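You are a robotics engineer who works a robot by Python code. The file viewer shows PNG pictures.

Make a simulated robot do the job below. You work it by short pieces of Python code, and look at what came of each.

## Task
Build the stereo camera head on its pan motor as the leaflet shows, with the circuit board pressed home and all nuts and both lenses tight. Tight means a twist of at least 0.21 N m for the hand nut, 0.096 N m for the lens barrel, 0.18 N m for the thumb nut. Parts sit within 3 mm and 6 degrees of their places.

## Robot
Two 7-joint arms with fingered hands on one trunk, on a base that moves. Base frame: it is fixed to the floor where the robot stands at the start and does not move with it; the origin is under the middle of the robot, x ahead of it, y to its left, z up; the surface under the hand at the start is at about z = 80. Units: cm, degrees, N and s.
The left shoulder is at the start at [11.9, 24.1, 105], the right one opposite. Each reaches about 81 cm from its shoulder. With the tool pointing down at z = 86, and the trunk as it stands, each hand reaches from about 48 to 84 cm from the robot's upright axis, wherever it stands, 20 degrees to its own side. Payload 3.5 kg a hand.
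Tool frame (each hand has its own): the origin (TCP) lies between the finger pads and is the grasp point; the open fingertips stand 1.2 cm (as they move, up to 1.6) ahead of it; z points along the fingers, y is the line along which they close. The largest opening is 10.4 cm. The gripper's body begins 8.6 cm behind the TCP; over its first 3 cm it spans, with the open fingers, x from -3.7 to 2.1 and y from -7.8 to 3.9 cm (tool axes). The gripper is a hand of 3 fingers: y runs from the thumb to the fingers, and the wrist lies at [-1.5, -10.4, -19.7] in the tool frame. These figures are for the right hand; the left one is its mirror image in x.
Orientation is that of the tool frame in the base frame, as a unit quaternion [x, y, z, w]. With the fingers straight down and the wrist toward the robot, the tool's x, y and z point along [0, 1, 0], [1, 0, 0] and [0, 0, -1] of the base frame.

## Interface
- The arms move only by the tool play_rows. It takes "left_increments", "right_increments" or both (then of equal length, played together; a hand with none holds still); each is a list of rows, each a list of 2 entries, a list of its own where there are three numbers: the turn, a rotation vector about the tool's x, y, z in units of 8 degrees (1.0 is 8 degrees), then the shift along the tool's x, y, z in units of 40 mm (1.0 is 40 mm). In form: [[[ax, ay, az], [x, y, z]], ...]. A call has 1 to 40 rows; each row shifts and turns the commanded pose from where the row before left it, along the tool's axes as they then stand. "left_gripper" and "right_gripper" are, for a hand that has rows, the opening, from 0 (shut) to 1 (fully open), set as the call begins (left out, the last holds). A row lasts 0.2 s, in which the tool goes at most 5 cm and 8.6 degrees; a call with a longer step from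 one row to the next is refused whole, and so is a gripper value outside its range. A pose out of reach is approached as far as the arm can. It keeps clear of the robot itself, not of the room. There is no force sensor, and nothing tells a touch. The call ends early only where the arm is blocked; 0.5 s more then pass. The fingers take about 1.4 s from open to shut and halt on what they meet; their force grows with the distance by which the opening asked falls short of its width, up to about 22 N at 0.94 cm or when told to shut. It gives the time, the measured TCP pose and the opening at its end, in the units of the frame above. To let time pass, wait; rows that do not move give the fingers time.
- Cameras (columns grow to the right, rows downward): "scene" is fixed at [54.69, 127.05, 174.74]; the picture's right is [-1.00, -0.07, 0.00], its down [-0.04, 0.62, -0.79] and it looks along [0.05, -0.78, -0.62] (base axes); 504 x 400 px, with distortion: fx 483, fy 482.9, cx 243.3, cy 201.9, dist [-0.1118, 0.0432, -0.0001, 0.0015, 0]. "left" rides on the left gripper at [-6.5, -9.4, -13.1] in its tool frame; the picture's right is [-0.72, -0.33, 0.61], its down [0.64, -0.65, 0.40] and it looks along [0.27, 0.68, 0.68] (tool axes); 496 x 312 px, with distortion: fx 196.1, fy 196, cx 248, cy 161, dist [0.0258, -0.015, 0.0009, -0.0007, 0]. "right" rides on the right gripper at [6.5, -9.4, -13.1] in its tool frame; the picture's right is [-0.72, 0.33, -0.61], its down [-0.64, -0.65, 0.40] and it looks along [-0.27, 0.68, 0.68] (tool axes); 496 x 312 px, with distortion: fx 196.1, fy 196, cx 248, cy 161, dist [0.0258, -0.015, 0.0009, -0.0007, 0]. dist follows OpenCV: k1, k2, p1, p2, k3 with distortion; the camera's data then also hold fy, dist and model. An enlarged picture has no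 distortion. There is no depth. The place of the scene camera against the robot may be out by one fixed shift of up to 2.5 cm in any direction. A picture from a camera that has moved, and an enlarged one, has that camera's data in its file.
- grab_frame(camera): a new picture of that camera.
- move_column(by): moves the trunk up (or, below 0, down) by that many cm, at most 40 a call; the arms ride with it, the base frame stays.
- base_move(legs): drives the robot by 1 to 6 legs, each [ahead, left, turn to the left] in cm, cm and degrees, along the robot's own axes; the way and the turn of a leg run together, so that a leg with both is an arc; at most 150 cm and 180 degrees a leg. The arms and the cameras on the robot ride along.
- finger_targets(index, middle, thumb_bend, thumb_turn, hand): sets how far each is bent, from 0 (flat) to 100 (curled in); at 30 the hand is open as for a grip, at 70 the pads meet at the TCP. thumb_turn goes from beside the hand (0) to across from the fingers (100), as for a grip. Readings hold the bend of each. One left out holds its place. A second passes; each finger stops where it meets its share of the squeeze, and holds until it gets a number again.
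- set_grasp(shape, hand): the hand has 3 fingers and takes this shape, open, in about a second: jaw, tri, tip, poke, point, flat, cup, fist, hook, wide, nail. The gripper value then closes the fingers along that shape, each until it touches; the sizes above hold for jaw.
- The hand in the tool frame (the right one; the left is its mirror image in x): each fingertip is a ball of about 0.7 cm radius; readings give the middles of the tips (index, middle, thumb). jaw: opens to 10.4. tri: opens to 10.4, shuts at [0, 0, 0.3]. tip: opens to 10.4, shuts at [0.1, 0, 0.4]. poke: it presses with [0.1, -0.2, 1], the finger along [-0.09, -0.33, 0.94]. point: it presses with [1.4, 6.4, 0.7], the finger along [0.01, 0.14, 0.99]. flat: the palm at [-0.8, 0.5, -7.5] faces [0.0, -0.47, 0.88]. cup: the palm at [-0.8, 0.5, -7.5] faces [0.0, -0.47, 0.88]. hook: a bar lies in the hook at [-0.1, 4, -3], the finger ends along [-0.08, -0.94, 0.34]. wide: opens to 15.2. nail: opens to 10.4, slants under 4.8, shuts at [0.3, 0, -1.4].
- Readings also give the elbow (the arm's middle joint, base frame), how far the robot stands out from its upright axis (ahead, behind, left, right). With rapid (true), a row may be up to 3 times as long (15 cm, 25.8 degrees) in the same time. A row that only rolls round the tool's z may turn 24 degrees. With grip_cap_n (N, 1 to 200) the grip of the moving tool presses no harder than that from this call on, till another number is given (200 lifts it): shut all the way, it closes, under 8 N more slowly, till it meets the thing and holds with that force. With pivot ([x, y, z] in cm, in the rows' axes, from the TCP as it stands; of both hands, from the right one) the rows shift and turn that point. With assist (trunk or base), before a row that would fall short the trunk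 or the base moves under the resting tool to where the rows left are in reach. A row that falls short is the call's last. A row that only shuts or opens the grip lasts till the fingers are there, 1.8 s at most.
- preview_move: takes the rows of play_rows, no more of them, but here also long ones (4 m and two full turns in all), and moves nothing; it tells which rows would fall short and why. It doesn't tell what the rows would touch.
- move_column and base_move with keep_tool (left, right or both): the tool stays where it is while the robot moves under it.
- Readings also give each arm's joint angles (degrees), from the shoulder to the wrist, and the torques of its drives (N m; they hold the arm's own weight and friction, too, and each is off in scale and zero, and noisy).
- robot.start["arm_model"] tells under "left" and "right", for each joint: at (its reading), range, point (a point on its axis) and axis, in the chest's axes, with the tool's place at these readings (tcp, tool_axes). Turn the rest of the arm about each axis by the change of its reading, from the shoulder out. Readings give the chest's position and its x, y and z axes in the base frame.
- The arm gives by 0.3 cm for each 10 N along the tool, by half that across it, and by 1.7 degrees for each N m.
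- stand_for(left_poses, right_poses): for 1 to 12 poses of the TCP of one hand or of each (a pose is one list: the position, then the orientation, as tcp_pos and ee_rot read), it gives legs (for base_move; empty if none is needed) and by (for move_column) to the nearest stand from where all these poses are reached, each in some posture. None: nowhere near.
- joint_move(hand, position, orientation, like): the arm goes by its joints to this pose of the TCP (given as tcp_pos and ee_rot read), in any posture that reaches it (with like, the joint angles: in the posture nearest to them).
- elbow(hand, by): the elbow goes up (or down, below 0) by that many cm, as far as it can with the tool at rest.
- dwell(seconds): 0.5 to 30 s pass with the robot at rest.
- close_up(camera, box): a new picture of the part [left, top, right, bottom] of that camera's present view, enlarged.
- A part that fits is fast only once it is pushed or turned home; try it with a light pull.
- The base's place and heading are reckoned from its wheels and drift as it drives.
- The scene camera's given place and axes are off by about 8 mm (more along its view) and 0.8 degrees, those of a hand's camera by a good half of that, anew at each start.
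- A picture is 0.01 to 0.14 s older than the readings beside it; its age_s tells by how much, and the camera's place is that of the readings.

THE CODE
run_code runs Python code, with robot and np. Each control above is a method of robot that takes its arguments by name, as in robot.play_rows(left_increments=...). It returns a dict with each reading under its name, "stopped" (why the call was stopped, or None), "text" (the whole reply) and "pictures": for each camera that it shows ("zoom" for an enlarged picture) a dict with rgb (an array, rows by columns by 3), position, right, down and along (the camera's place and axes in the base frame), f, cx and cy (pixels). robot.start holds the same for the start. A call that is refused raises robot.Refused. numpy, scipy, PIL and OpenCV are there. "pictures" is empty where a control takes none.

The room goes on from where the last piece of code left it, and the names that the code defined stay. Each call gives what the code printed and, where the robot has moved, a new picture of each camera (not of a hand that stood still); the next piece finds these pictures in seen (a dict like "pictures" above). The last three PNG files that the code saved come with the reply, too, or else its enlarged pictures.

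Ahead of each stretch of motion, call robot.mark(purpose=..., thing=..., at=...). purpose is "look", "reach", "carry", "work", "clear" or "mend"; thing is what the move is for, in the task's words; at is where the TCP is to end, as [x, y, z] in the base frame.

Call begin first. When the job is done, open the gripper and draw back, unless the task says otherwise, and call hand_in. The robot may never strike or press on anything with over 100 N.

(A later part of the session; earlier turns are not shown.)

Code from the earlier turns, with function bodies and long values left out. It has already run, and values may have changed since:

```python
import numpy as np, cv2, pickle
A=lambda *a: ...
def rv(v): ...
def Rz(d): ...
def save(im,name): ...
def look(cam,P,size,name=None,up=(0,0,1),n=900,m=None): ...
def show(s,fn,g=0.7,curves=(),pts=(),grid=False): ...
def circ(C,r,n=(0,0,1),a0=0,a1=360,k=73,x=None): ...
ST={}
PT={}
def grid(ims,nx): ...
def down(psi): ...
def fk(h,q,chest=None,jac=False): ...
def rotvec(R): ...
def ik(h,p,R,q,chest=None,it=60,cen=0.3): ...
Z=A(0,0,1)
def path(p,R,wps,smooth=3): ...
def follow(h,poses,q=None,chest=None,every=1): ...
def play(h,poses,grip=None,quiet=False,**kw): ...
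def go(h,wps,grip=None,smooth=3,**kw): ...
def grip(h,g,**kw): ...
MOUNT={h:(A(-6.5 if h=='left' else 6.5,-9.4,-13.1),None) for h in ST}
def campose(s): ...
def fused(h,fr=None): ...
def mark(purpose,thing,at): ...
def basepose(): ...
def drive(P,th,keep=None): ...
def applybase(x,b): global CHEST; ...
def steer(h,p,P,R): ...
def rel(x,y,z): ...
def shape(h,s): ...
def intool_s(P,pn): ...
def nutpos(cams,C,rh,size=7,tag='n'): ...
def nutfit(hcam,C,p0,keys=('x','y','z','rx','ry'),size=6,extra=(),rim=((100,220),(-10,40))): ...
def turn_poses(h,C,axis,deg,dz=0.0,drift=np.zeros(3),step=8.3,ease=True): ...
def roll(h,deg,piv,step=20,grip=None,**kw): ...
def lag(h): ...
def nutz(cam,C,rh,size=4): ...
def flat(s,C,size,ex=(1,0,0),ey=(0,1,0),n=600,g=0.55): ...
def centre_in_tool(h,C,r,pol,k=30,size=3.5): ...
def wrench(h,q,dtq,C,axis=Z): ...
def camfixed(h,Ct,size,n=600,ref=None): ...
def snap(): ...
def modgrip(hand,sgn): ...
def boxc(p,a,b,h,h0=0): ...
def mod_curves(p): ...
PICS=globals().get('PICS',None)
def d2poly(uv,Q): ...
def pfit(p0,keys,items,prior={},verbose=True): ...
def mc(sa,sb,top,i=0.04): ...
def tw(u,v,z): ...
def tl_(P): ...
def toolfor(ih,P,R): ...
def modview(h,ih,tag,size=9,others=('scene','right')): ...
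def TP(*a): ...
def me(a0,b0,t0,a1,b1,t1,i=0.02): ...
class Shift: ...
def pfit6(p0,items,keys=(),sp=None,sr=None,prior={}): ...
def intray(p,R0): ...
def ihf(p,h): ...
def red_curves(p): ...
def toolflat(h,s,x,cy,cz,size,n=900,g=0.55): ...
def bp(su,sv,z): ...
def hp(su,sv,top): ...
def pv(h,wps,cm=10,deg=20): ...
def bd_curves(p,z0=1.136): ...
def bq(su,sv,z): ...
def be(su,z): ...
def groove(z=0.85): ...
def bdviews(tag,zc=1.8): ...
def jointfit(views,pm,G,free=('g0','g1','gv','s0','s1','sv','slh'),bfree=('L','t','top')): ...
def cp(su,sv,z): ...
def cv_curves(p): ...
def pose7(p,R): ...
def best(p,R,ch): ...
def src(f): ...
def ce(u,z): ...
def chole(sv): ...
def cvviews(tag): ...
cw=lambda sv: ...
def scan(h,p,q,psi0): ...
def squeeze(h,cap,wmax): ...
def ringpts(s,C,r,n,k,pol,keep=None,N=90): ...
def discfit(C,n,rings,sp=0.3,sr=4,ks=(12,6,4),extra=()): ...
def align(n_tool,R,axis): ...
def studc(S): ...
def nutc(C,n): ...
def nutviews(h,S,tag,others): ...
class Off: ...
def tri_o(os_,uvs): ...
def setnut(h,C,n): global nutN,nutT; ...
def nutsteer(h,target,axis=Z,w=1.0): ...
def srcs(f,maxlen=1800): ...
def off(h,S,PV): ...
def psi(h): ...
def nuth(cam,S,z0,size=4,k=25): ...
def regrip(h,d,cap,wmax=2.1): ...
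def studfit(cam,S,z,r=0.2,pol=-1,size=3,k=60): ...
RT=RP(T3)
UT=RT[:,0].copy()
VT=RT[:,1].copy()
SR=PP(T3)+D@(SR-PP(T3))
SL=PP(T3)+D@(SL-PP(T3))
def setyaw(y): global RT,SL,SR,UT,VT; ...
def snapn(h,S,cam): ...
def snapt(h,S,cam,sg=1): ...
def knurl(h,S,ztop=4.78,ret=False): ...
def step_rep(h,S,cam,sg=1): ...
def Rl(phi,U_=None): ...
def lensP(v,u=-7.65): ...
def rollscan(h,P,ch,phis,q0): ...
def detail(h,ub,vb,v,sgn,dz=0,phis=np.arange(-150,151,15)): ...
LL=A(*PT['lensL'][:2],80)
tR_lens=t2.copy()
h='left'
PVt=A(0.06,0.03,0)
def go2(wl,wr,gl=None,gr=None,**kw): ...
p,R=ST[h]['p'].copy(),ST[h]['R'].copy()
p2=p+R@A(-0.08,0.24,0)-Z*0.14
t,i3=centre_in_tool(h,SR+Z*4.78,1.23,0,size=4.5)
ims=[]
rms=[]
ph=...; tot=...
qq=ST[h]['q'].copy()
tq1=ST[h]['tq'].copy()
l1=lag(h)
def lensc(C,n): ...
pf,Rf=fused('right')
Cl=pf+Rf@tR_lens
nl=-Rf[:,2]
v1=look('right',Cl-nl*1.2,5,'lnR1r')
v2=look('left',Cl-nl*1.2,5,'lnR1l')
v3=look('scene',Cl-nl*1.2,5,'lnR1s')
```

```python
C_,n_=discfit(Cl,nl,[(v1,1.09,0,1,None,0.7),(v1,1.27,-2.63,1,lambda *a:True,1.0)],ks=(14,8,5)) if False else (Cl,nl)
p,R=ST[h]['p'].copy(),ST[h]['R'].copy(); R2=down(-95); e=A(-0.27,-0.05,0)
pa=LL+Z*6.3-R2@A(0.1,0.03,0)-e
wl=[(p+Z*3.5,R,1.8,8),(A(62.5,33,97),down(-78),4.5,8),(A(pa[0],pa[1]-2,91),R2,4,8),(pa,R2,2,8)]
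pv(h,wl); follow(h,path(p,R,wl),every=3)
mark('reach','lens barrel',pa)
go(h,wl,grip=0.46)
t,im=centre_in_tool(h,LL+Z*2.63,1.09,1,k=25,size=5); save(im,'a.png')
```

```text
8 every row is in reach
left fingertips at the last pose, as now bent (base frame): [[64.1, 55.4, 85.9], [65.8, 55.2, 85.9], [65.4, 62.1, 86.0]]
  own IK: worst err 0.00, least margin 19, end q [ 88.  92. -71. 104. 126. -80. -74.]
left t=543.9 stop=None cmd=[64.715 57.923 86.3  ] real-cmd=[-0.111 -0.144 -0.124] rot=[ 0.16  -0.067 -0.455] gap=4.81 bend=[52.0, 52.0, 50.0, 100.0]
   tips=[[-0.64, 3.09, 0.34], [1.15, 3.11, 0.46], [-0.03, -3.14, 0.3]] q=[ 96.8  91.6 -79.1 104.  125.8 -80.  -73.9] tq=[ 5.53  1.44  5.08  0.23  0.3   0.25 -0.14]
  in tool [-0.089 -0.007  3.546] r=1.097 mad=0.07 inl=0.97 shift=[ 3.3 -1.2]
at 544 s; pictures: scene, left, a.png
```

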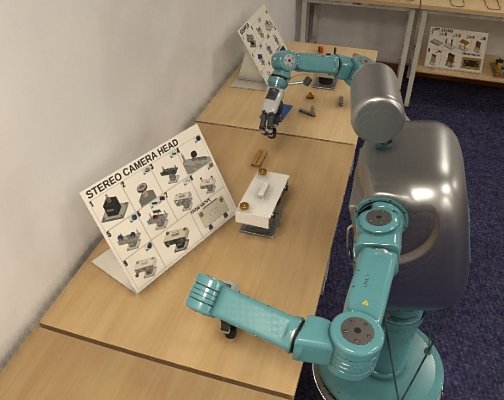

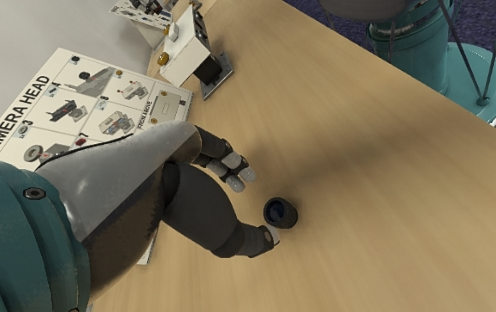

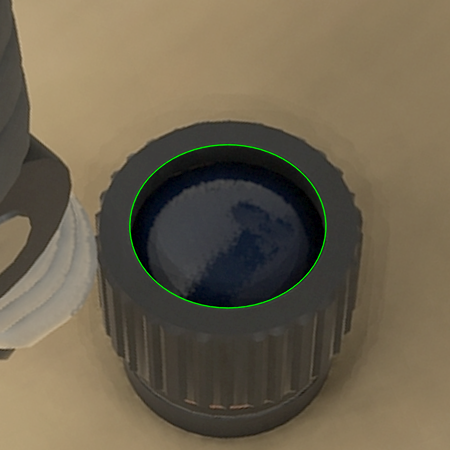

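```python
p,R=ST[h]['p'].copy(),ST[h]['R'].copy(); pf,Rf=fused(h)
Cw=pf+Rf@t; tgt=Cw-Rf@A(0.08,0.06,0); tgt[2]=82.25
p2=p+(tgt-pf)
mark('reach','lens barrel',p2)
go(h,[(A(p2[0],p2[1],84.3),R,1.2),(p2,R,0.8)])
t,im=centre_in_tool(h,Cw,1.09,1,k=20,size=5)
assert abs(t[0]-0.08)<0.22 and abs(t[1]-0.05)<0.25
squeeze(h,10,2.6)
t,im1=centre_in_tool(h,Cw,1.09,1,k=25,size=5)
p,R=ST[h]['p'].copy(),ST[h]['R'].copy()
pw=A(64.0,54.0,92.0); mark('carry','lens barrel',pw)
go(h,[(p+Z*3,R,1.2),(pw,R,3)])
pf,Rf=fused(h); tL_lens,im2=centre_in_tool(h,pf+Rf@t,1.09,1,k=25,size=5)
Cl=pf+Rf@tL_lens; nl=-Rf[:,2]
v1=look('left',Cl-nl*1.2,5,'lnL1l'); v3=look('scene',Cl-nl*1.2,5,'lnL1s')
show(v1,'a.png',curves=lensc(Cl,nl),g=0.45,grid=True); show(v3,'b.png',curves=lensc(Cl,nl),g=0.45,grid=True)
```

```text
left t=546.2 stop=None cmd=[64.557 58.017 82.374] real-cmd=[-0.038 -0.031  0.048] rot=[ 0.206 -0.044 -0.314] gap=4.81 bend=[52.0, 52.0, 50.0, 100.0]
   tips=[[-0.64, 3.09, 0.34], [1.15, 3.11, 0.46], [-0.03, -3.14, 0.3]] q=[ 92.7  91.8 -82.1 103.8 125.2 -74.5 -78.2] tq=[ 6.24  2.35  5.45  0.57  0.38  0.02 -0.05]
  in tool [ 0.088  0.178 -0.209] r=1.096 mad=0.10 inl=1.00 shift=[-5.  -2.8]
left t=548.1 stop=None cmd=[64.557 58.017 82.374] real-cmd=[-0.044 -0.026  0.043] rot=[ 0.205 -0.04  -0.311] gap=2.46 bend=[62.0, 63.0, 59.0, 100.0]
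   tips=[[-0.62, 1.8, 0.38], [1.12, 1.62, 0.34], [0.08, -1.93, 0.2]] q=[ 92.7  91.8 -82.1 103.8 125.2 -74.5 -78.2] tq=[ 5.8   2.08  5.3   0.38  0.38  0.08 -0.11]
  in tool [ 0.15   0.107 -0.214] r=1.264 mad=1.39 inl=0.45 shift=[-13.3  -0.9]
left t=550.2 stop=None cmd=[64. 54. 92.] real-cmd=[-0.084 -0.014  0.05 ] rot=[ 0.244  0.021 -0.341] gap=2.45 bend=[62.0, 63.0, 59.0, 100.0]
   tips=[[-0.62, 1.8, 0.38], [1.12, 1.62, 0.34], [0.04, -2.09, 0.34]] q=[ 99.9  88.6 -70.5 108.9 126.5 -84.7 -60.6] tq=[ 6.    1.05  4.94 -0.3   0.41  0.36 -0.14]
  in tool [ 0.206  0.041 -0.213] r=1.267 mad=1.44 inl=0.46 shift=[-7.4  1.3]
at 550 s; pictures: scene, left, a.png, b.png
```

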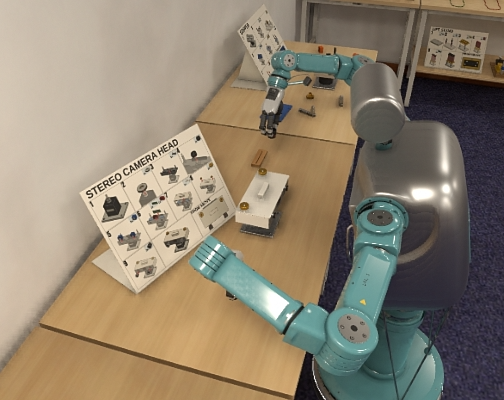

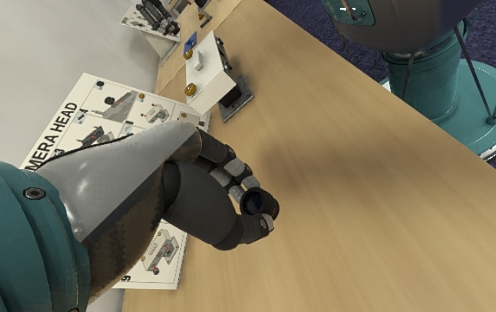

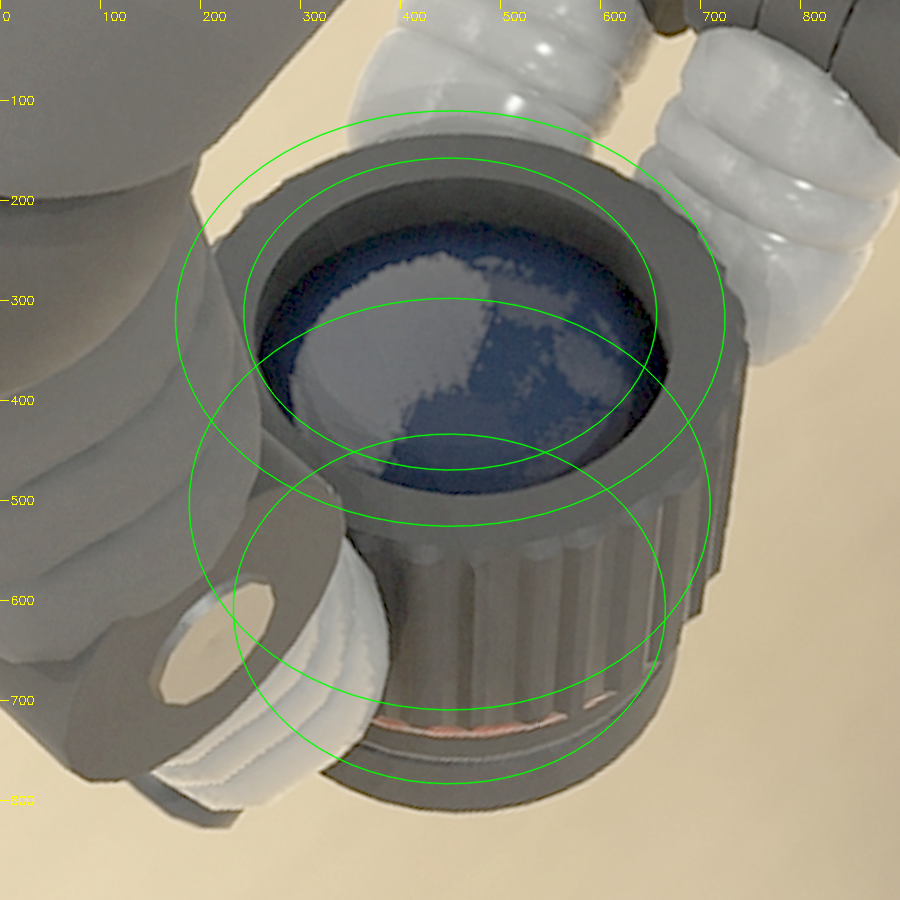

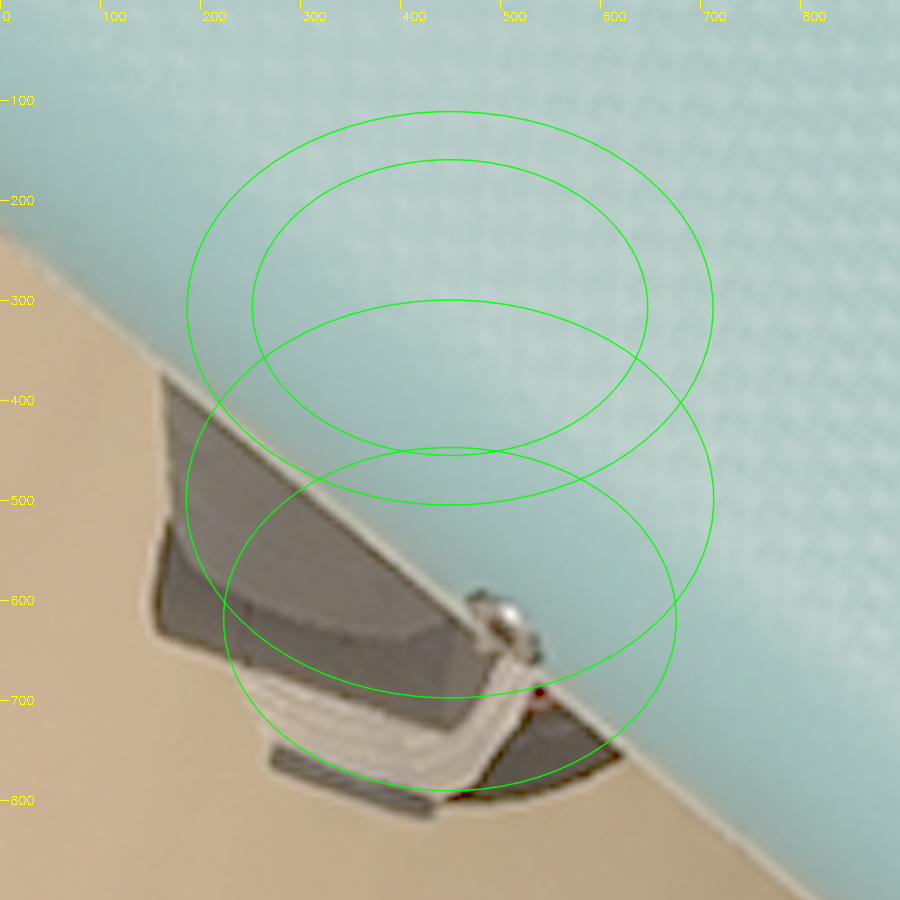

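```python
def mountc(v,zc=1.57):
    return [circ(tw(-6.13,v,zc),0.825,-UT),circ(tw(-5.42,v,zc),0.825,-UT),circ(tw(-5.42,v,zc),0.975,-UT),circ(tw(-4.8,v,zc),0.975,-UT)]
ims=[]
for cam in('scene','left'):
    for v in(6.6,-6.6):
        s=look(cam,tw(-5.7,v,1.57),4,'mt%s%d'%(cam[0],v>0),n=600); ims.append(show(s,None,curves=mountc(v),g=0.5,grid=True))
save(grid(ims,2),'a.png')
ims=[]
for S in(SL,SR):
    s=look('scene',S+Z*4.3,4,n=450); ims.append(show(s,None,g=.55,curves=studc(S)))
save(grid(ims,2),'b.png')
s=look('scene',A(-15,30,0),170,n=700); b=A(-18.3,34,0); show(s,'c.png',curves=[circ(b,26),circ(A(15.9,26.8,0),26)],g=0.5)
```

```text
at 550 s; pictures: a.png, b.png, c.png
```

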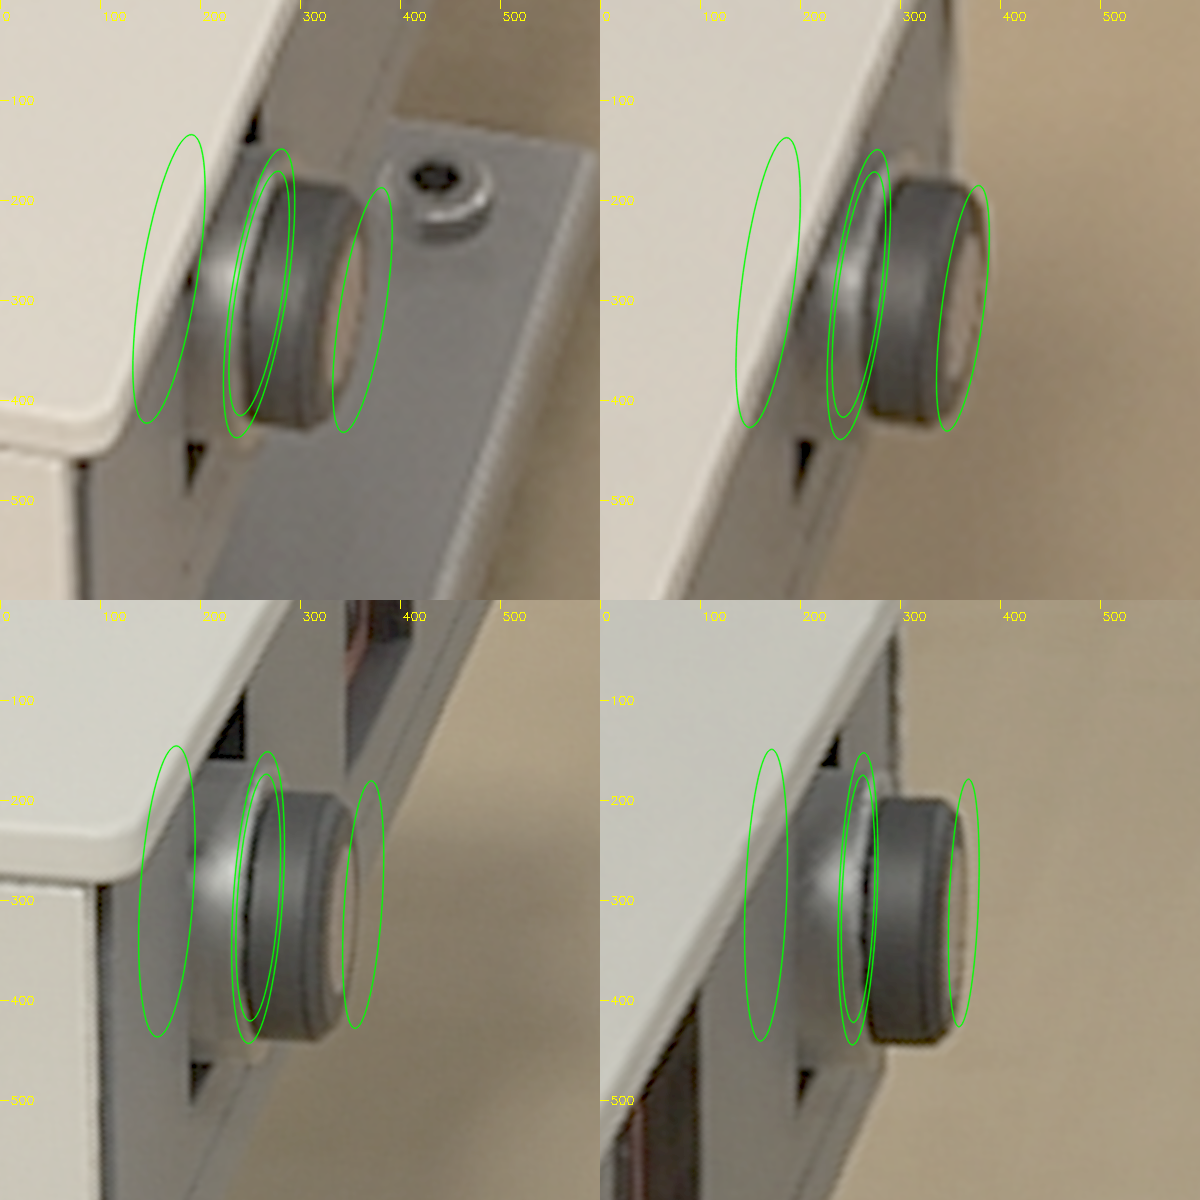

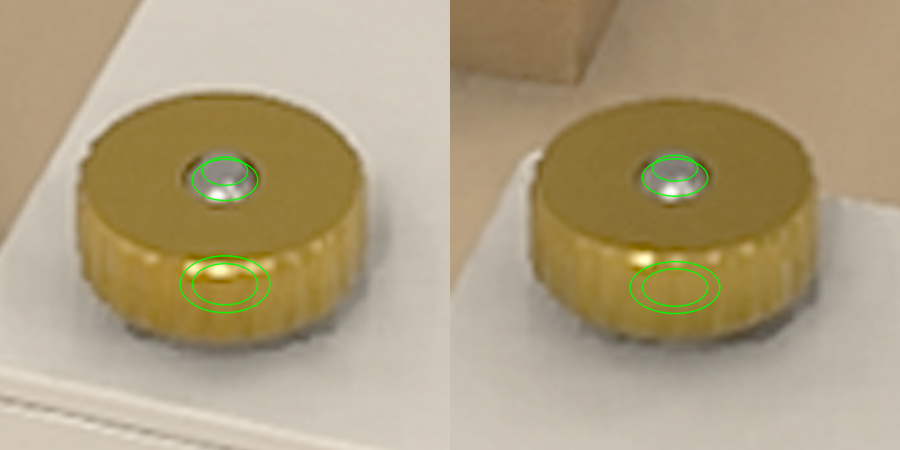

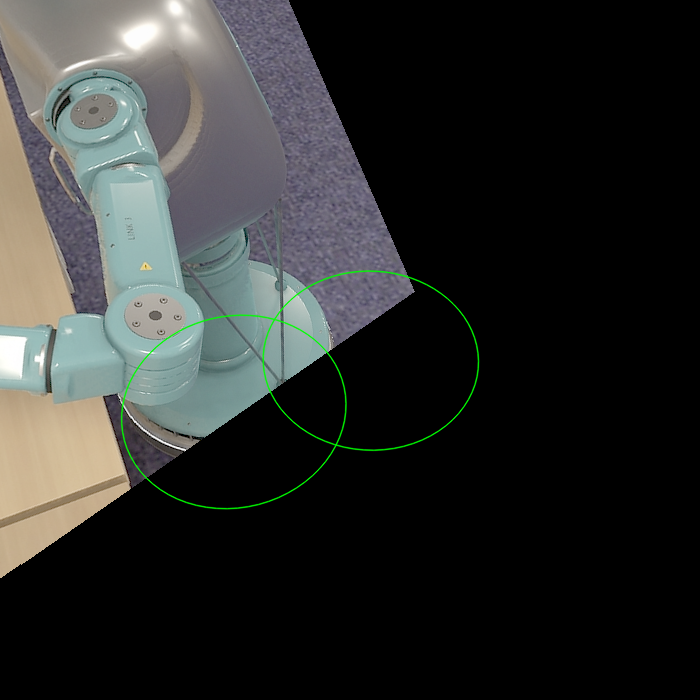

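```python
b,th=basepose(); print(b,th,tl_(b))
E0={hh:fused(hh)[0]-ST[hh]['p'] for hh in ST}
tgt=b-Rz(th)@A(36,0,0)
mark('carry','lens barrel',ST['right']['p']-Rz(th)@A(36,0,0))
r=drive(tgt,th); print(r['text'][:600])
ims=[]
for cam in('left','right'):
    for n in('sFL','sFR','sBL','sBR'):
        try:
            s=look(cam,PT[n],8,n=300); ims.append(show(s,None,pts=[PT[n]],g=0.55))
        except Exception as e: print(cam,n,e)
save(grid(ims,4),'a.png')
```

```text
[15.931 26.831  0.   ] -11.910525563554167 [[-44.703  -0.538 -88.145]]
base [-20.618  33.817   0.   ] -11.410525563554167 None 552.8
left t=552.8 stop=None cmd=[27.212 61.405 92.   ] real-cmd=[ 0.567  0.06  -0.008] rot=[ 0.194 -0.028 -0.501] gap=2.54 bend=[62.0, 63.0, 59.0, 100.0]
   tips=[[-0.62, 1.8, 0.38], [1.13, 1.6, 0.22], [0.07, -2.13, 0.26]] q=[ 99.9  88.4 -70.5 108.8 126.5 -84.7 -60.6] tq=[ 6.5   0.25  5.23 -0.04  0.34  0.32 -0.12]
right t=552.8 stop=None cmd=[21.771 -2.645 96.5  ] real-cmd=[0.142 0.194 0.071] rot=[-0.079 -0.096 -0.234] gap=2.27 bend=[62.0, 63.0, 61.0, 100.0]
   tips=[[0.56, 1.9, 0.33], [-1.14, 1.61, 0.35], [0.0, -1.97, 0.3]] q=[128.3  70.  -95.5 105.4 125.3 -74.2 -41.1] tq=[10.41 -2.53  7.57 -0.62  0.42  0.37  0.06]
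time: 552.8
left_tcp_pos: [28.03, 61.87, 92.05]
left_ee_rot: [0.999, -0.044, 0.001, -0.002]
left_finger_gap: 2.54
left_shape: jaw
left_bend: [62.0, 63.0, 59.0, 100.0]
left_fingertips: [[-0.62, 1.8, 0.38], [1.13, 1.6, 0.22], [0.07, -2.13, 0.26]]
left_joint angles: [99.9, 88.4, -70.5, 108.8, 126.5, -84.7, -60.6]
left_joint torques: [6.5, 0.25, 5.23, -0.04, 0.34, 0.32, -0.12]
left_elbow: [5.78, 84.0, 105.48]
right_tcp_pos: [22.12, -1.93, 96.61]
right_ee_rot: [0.214, 0.977, -0.001, 0.001]
right_finger_gap: 2.27
right_shape: jaw
right_bend: [62.0, 63.0, 61.0, 100.0]
right_fingertips: [[0.56, 1.9, 0
at 553 s; pictures: scene, right, left, a.png
```

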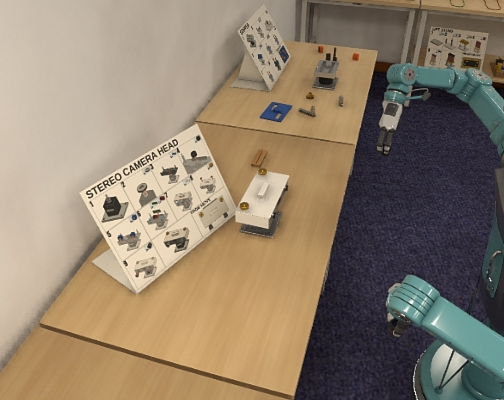

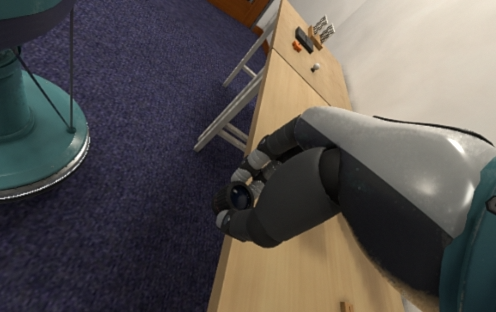

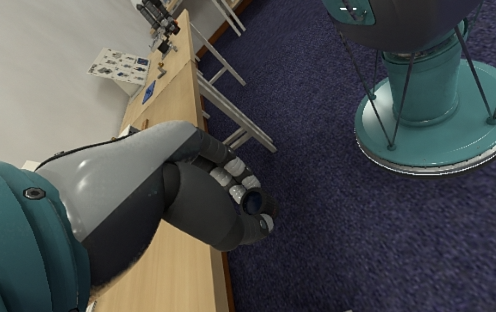

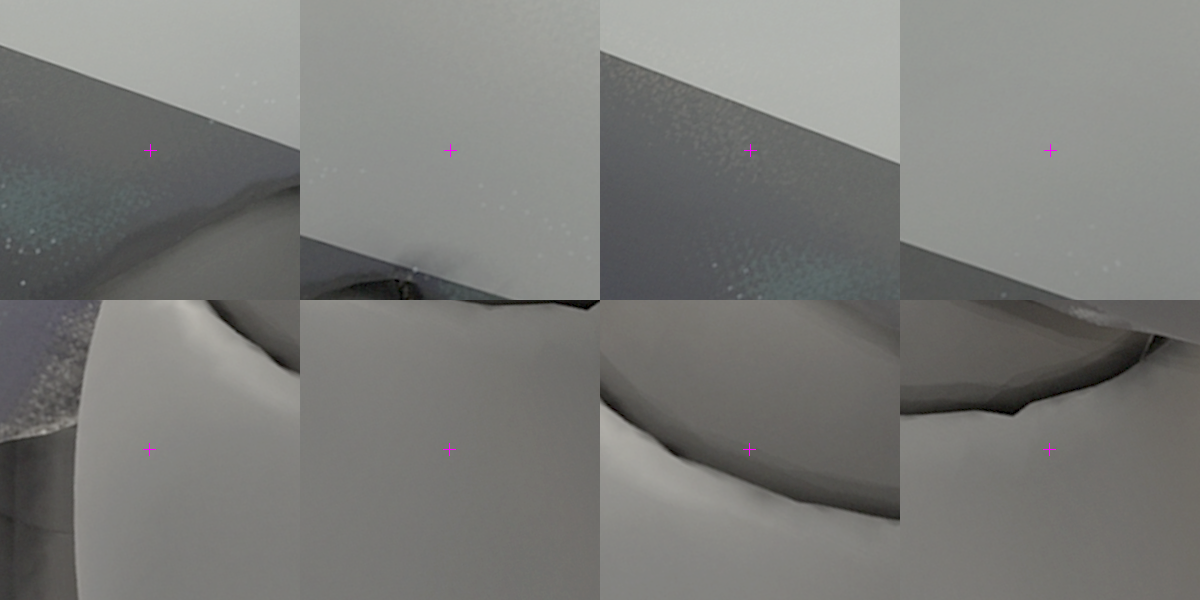

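```python
for hh in ST: ST[hh]['p']=fused(hh)[0]-E0[hh]; ST[hh]['R']=Rz(-0.15)@ST[hh]['R']
# lens top centre in each tool, from the own camera's earlier pictures
v1=PICS['lnL1l']; tp,tR=campose(v1); p_,d_=v1.ray(A(463,336)); pt_=tR.T@(p_-tp); dt_=tR.T@d_; tL_lens=pt_+dt_*(-0.21-pt_[2])/dt_[2]; print(tL_lens)
v1=PICS['lnR1r']; tp,tR=campose(v1); p_,d_=v1.ray(A(450,323)); pt_=tR.T@(p_-tp); dt_=tR.T@d_; tR_lens=pt_+dt_*(-0.37-pt_[2])/dt_[2]; print(tR_lens)
LT={'left':tL_lens,'right':tR_lens}
def lenspose(hh):
    pf,Rf=fused(hh); return pf+Rf@LT[hh],-Rf[:,2]
for hh,fn in (('left','a.png'),('right','b.png')):
    C_,n_=lenspose(hh); s=look('scene',C_-n_*1.2,7,'dr'+hh); show(s,fn,curves=lensc(C_,n_),g=0.45,grid=True); print(hh,s.proj(C_-n_*2.63),s.proj(C_))
```

```text
[ 0.035 -0.077 -0.21 ]
[ 0.02  0.06 -0.37]
left [449.647 566.576] [449.375 349.451]
right [449.137 606.277] [449.808 316.789]
at 553 s; pictures: a.png, b.png
```

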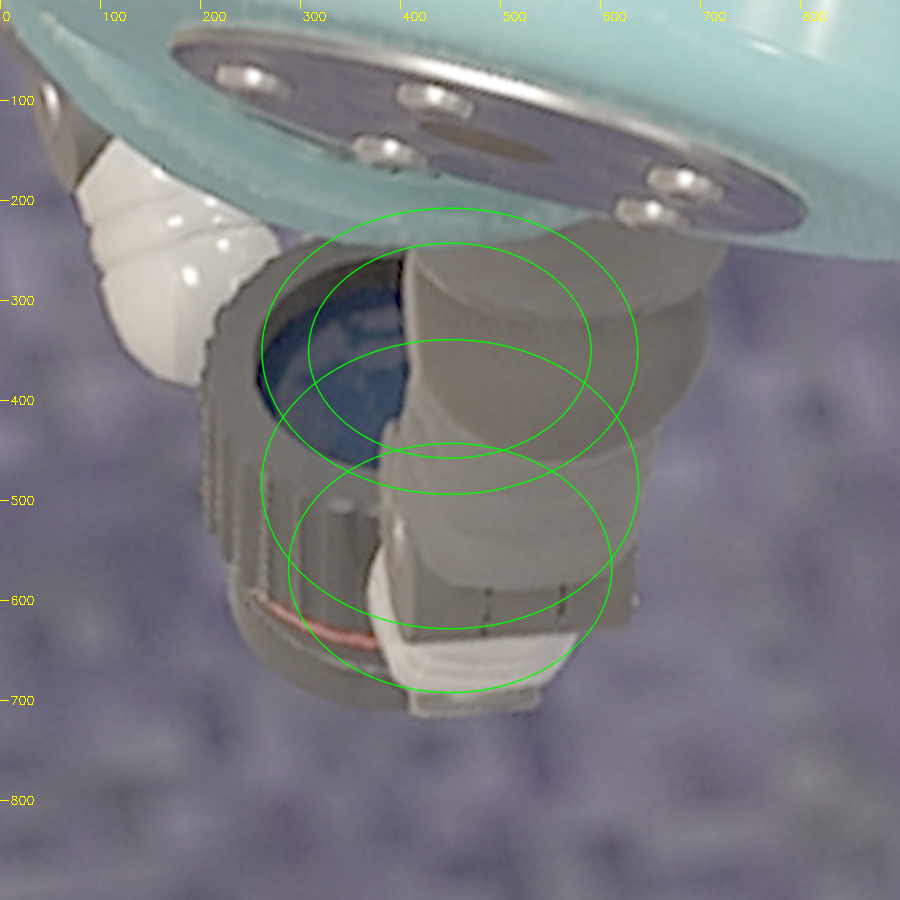

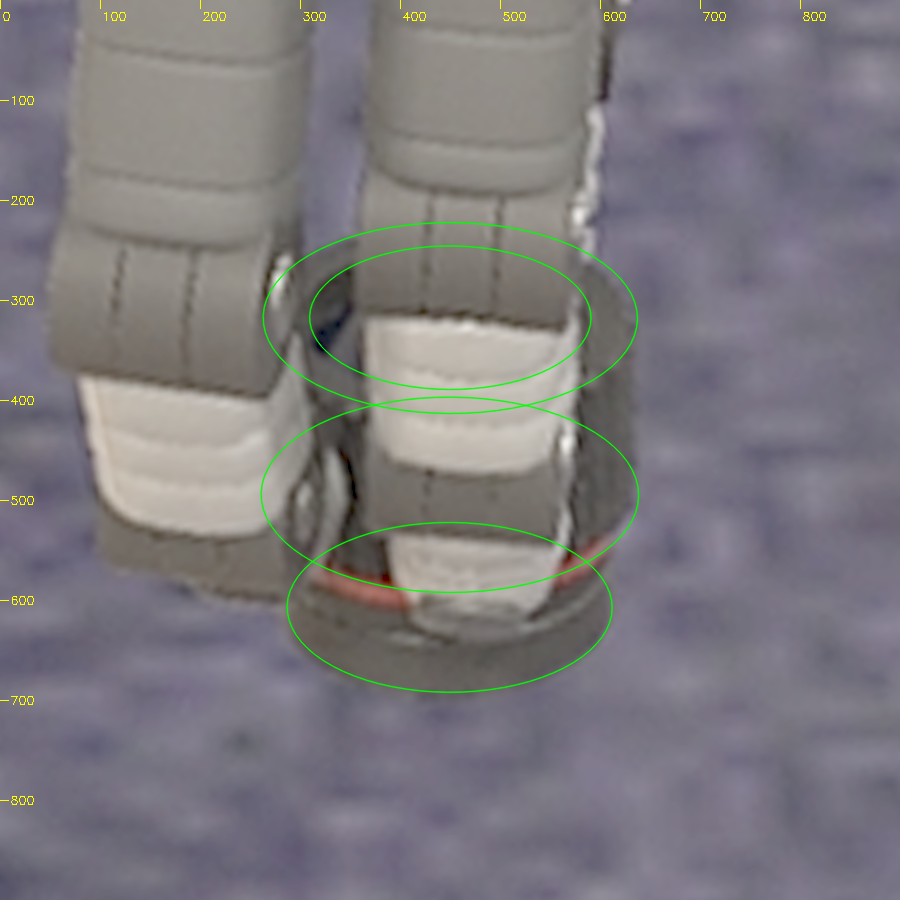

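```python
b,_=basepose(); Cr=lenspose('right')[0]; a_=-0.38
t_=(Cr-b)-Rz(a_)@(Cr-b); applybase(A(t_[0],t_[1]+0.1,a_),b)
for hh in ST: print(hh,tl_(ST[hh]['p']))
def Rp(pitch,phi):
    "tool pitched up from pointing down (0) to level (90), rolled by phi"
    return rv(VT*np.radians(90-pitch))@Rl(phi)
print(np.degrees(np.linalg.norm(rotvec(ST['right']['R'].T@Rp(0,79)))),np.degrees(np.linalg.norm(rotvec(ST['left']['R'].T@Rp(0,-81)))))
wr=[(tw(-25,-21,9),Rp(38,45),3,8.3),(tw(-19,-14,7),Rp(72,-15),3,8.3),(tw(-14,-8.5,3.5),Rp(88,-65),3,8.3),(tw(-11.5,-6.6,1.57)-Rl(-95)@A(LT['right'][0],LT['right'][1],0)+A(0.25,0,0),Rl(-95),2,8.3)]
wl=[(tw(-24,32,8),Rp(50,-85),3,6),(tw(-9,24,8),Rl(-85),3,6)]
for hh,w in (('right',wr),('left',wl)):
    pv(hh,w); ps=path(ST[hh]['p'],ST[hh]['R'],w); print(len(ps)); follow(hh,ps,every=2)
    q=ST[hh]['q'].copy()
    for i,(p_,R_) in enumerate(ps):
        q,e,m=ik(hh,p_,R_,q)
        if i%4==3 or i==len(ps)-1:
            _,_,_,Pj=fk(hh,q,jac=True); print('  ',i,np.round(q).astype(int),int(m),'tcp',np.round(tl_(p_).ravel()),'elbow',np.round(tl_(Pj[3]).ravel()),'wrist',np.round(tl_(Pj[5]).ravel()),'cam',np.round(tl_(p_+R_@MOUNT[hh][0]).ravel()))
```

```text
base now (array([-20.377,  34.199,   0.   ]), np.float64(-11.790525563554167))
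left [[-40.951  36.112   3.798]]
right [[-31.662 -27.38    8.379]]
22.280000000000005 17.720000000000002
13 every row is in reach
right fingertips at the last pose, as now bent (base frame): [[46.7, 11.7, 90.5], [46.9, 11.8, 88.8], [47.6, 15.4, 89.6]]
31
  own IK: worst err 0.00, least margin 5, end q [ 105.   -8. -128.   70.   25. -110. -147.]
   3 [111  62 -73 104 116 -82 -53] 32 tcp [-29. -25.   9.] elbow [-51. -50.  19.] wrist [-31. -34.  29.] cam [-38. -34.  21.]
   7 [114  55 -75 104 110 -83 -76] 32 tcp [-26. -22.   9.] elbow [-49. -48.  20.] wrist [-31. -29.  30.] cam [-34. -33.  21.]
   11 [120  47 -84 105 100 -83 -92] 32 tcp [-24. -19.   9.] elbow [-46. -45.  22.] wrist [-31. -23.  29.] cam [-30. -29.  21.]
   15 [125  36 -95 109  83 -85 -99] 29 tcp [-21. -16.   8.] elbow [-43. -40.  25.] wrist [-33. -14.  26.] cam [-29. -23.  22.]
   19 [ 126   24 -106  109   66  -89 -105] 25 tcp [-18. -13.   6.] elbow [-41. -34.  26.] wrist [-35.  -8.  21.] cam [-28. -16.  21.]
   23 [ 125    5 -120   97   55  -97 -112] 17 tcp [-15. -10.   4.] elbow [-39. -25.  25.] wrist [-34.  -1.  12.] cam [-27.  -7.  17.]
   27 [ 113   -6 -127   80   38 -107 -132] 7 tcp [-13.  -7.   3.] elbow [-39. -19.  19.] wrist [-32.   3.   3.] cam [-26.   1.  11.]
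   30 [ 106   -9 -128   70   26 -110 -147] 4 tcp [-11.  -6.   2.] elbow [-39. -18.  15.] wrist [-31.   4.  -1.] cam [-24.   3.   7.]
5 every row is in reach
left fingertips at the last pose, as now bent (base frame): [[56.2, 40.8, 95.4], [56.1, 40.9, 97.1], [56.9, 44.6, 96.4]]
18
  own IK: worst err 0.00, least margin 32, end q [  66.   51.  -45.   95.   93.  -18. -120.]
   3 [ 96  86 -64 110 121 -75 -69] 34 tcp [-35.  35.   5.] elbow [-66.  53.  17.] wrist [-40.  45.  25.] cam [-46.  43.  16.]
   7 [ 88  81 -56 110 114 -60 -82] 34 tcp [-28.  33.   7.] elbow [-64.  52.  16.] wrist [-39.  43.  24.] cam [-41.  42.  14.]
   11 [ 76  73 -48 108 101 -41 -93] 35 tcp [-20.  30.   8.] elbow [-61.  51.  13.] wrist [-36.  40.  20.] cam [-34.  40.   9.]
   15 [  68   57  -47   99   90  -21 -108] 44 tcp [-11.  25.   8.] elbow [-55.  47.   7.] wrist [-31.  35.  12.] cam [-25.  35.   4.]
   17 [  65   50  -42   95   91  -20 -119] 49 tcp [-9. 24.  8.] elbow [-54.  45.   5.] wrist [-29.  34.  10.] cam [-22.  34.   2.]
at 553 s; pictures: scene
```

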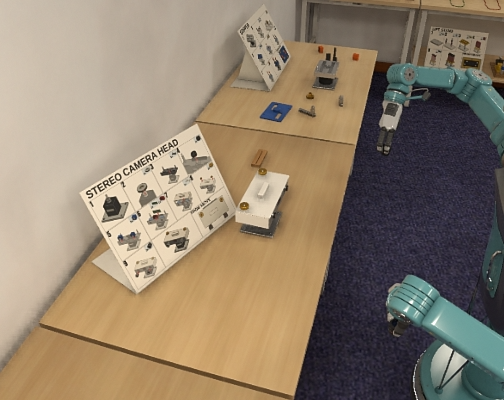

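```python
wr[0]=(tw(-25,-21,9),Rp(38,55),3,8.3); wr[1]=(tw(-19,-14,7),Rp(72,-5),3,8.3); wr[2]=(tw(-14,-8.5,3.5),Rp(88,-60),3,8.3)
wr[3]=(tw(-11.0,-6.6,1.57)-Rl(-90)@A(LT['right'][0],LT['right'][1],0)+A(0.25,0,0),Rl(-90),2,8.3)
mark('carry','lens barrel',wr[3][0])
go2(wl,wr)
h='right'
ims=[]
for cam in('left','right'):
    for n in('sFL','sFR','sBL','sBR'):
        s=look(cam,PT[n],4,n=300); ims.append(show(s,None,pts=[PT[n]],g=0.55))
save(grid(ims,4),'a.png')
```

```text
left t=559.9 stop=None cmd=[56.443 42.18  96.145] real-cmd=[-0.083 -0.172 -0.009] rot=[ 0.166  0.013 -0.495] gap=2.54 bend=[62.0, 64.0, 59.0, 100.0]
   tips=[[-0.62, 1.8, 0.38], [1.13, 1.6, 0.22], [0.07, -2.13, 0.26]] q=[  76.4   55.7  -59.8   94.6  105.9  -10.6 -125.8] tq=[12.04  2.98  6.04  1.84 -0.14  0.91 -0.11]
right t=559.9 stop=None cmd=[47.492 12.99  89.695] real-cmd=[-0.299 -0.047 -0.057] rot=[ 0.253 -0.241 -0.217] gap=2.19 bend=[61.0, 63.0, 61.0, 100.0]
   tips=[[0.6, 1.98, 0.38], [-1.14, 1.61, 0.35], [0.0, -1.97, 0.3]] q=[ 108.    -9.4 -129.5   69.8   31.3 -107.5 -141.4] tq=[15.98  0.38  4.29 -1.49 -0.51 -0.52 -0.02]
at 560 s; pictures: scene, right, left, a.png
```

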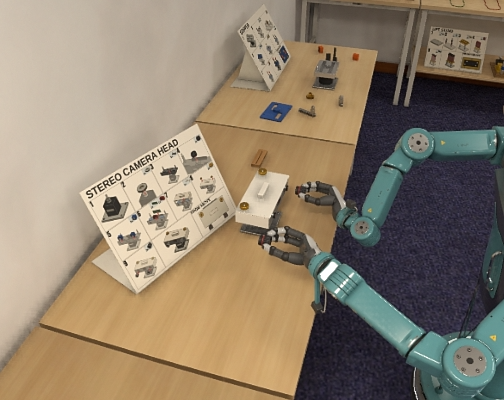

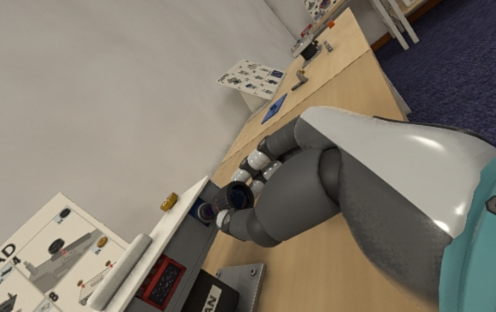

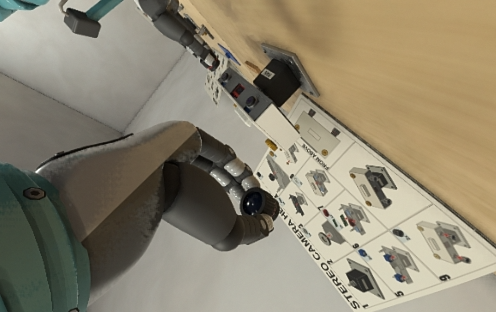

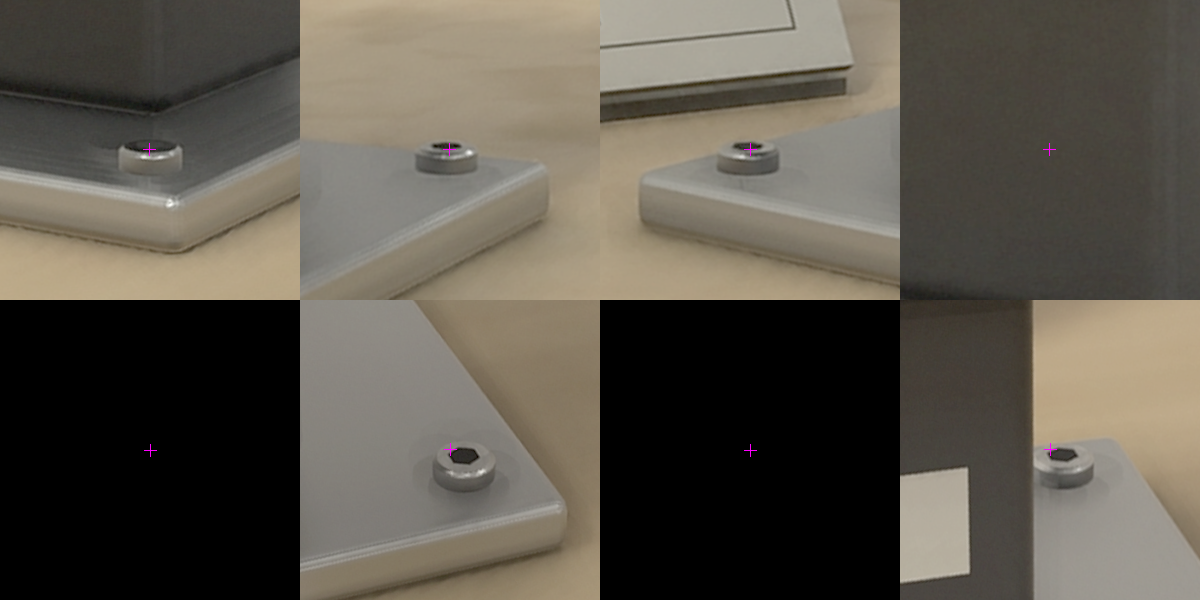

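```python
MT={'right':tw(-6.09,-6.6,1.55),'left':tw(-6.00,6.6,1.55)}
def mountc(M):
    return [circ(M,0.72,-UT),circ(M+UT*0.1,0.825,-UT),circ(M+UT*0.56,0.825,-UT),circ(M+UT*0.58,0.975,-UT)]
def lensviews(h,tag,size=7,cams=None):
    C_,n_=lenspose(h); M=MT[h]; c=0.5*(C_-n_*2.0+M); out=[]
    for cam,fn in zip(cams or (h,'scene','left' if h=='right' else 'right'),('a.png','b.png','c.png')):
        s=look(cam,c,size,tag+cam[0]); show(s,fn,curves=lensc(C_,n_)[::3]+mountc(M),g=0.45,grid=True); out.append(s)
    print('lens rear - mount',(C_-n_*2.63-M)@RT,'axis',-n_@RT)
    return out
out=lensviews('right','lnR2',8)
```

```text
lens rear - mount [-2.687 -0.066 -0.03 ] axis [ 1.    -0.004  0.003]
at 560 s; pictures: a.png, b.png, c.png
```

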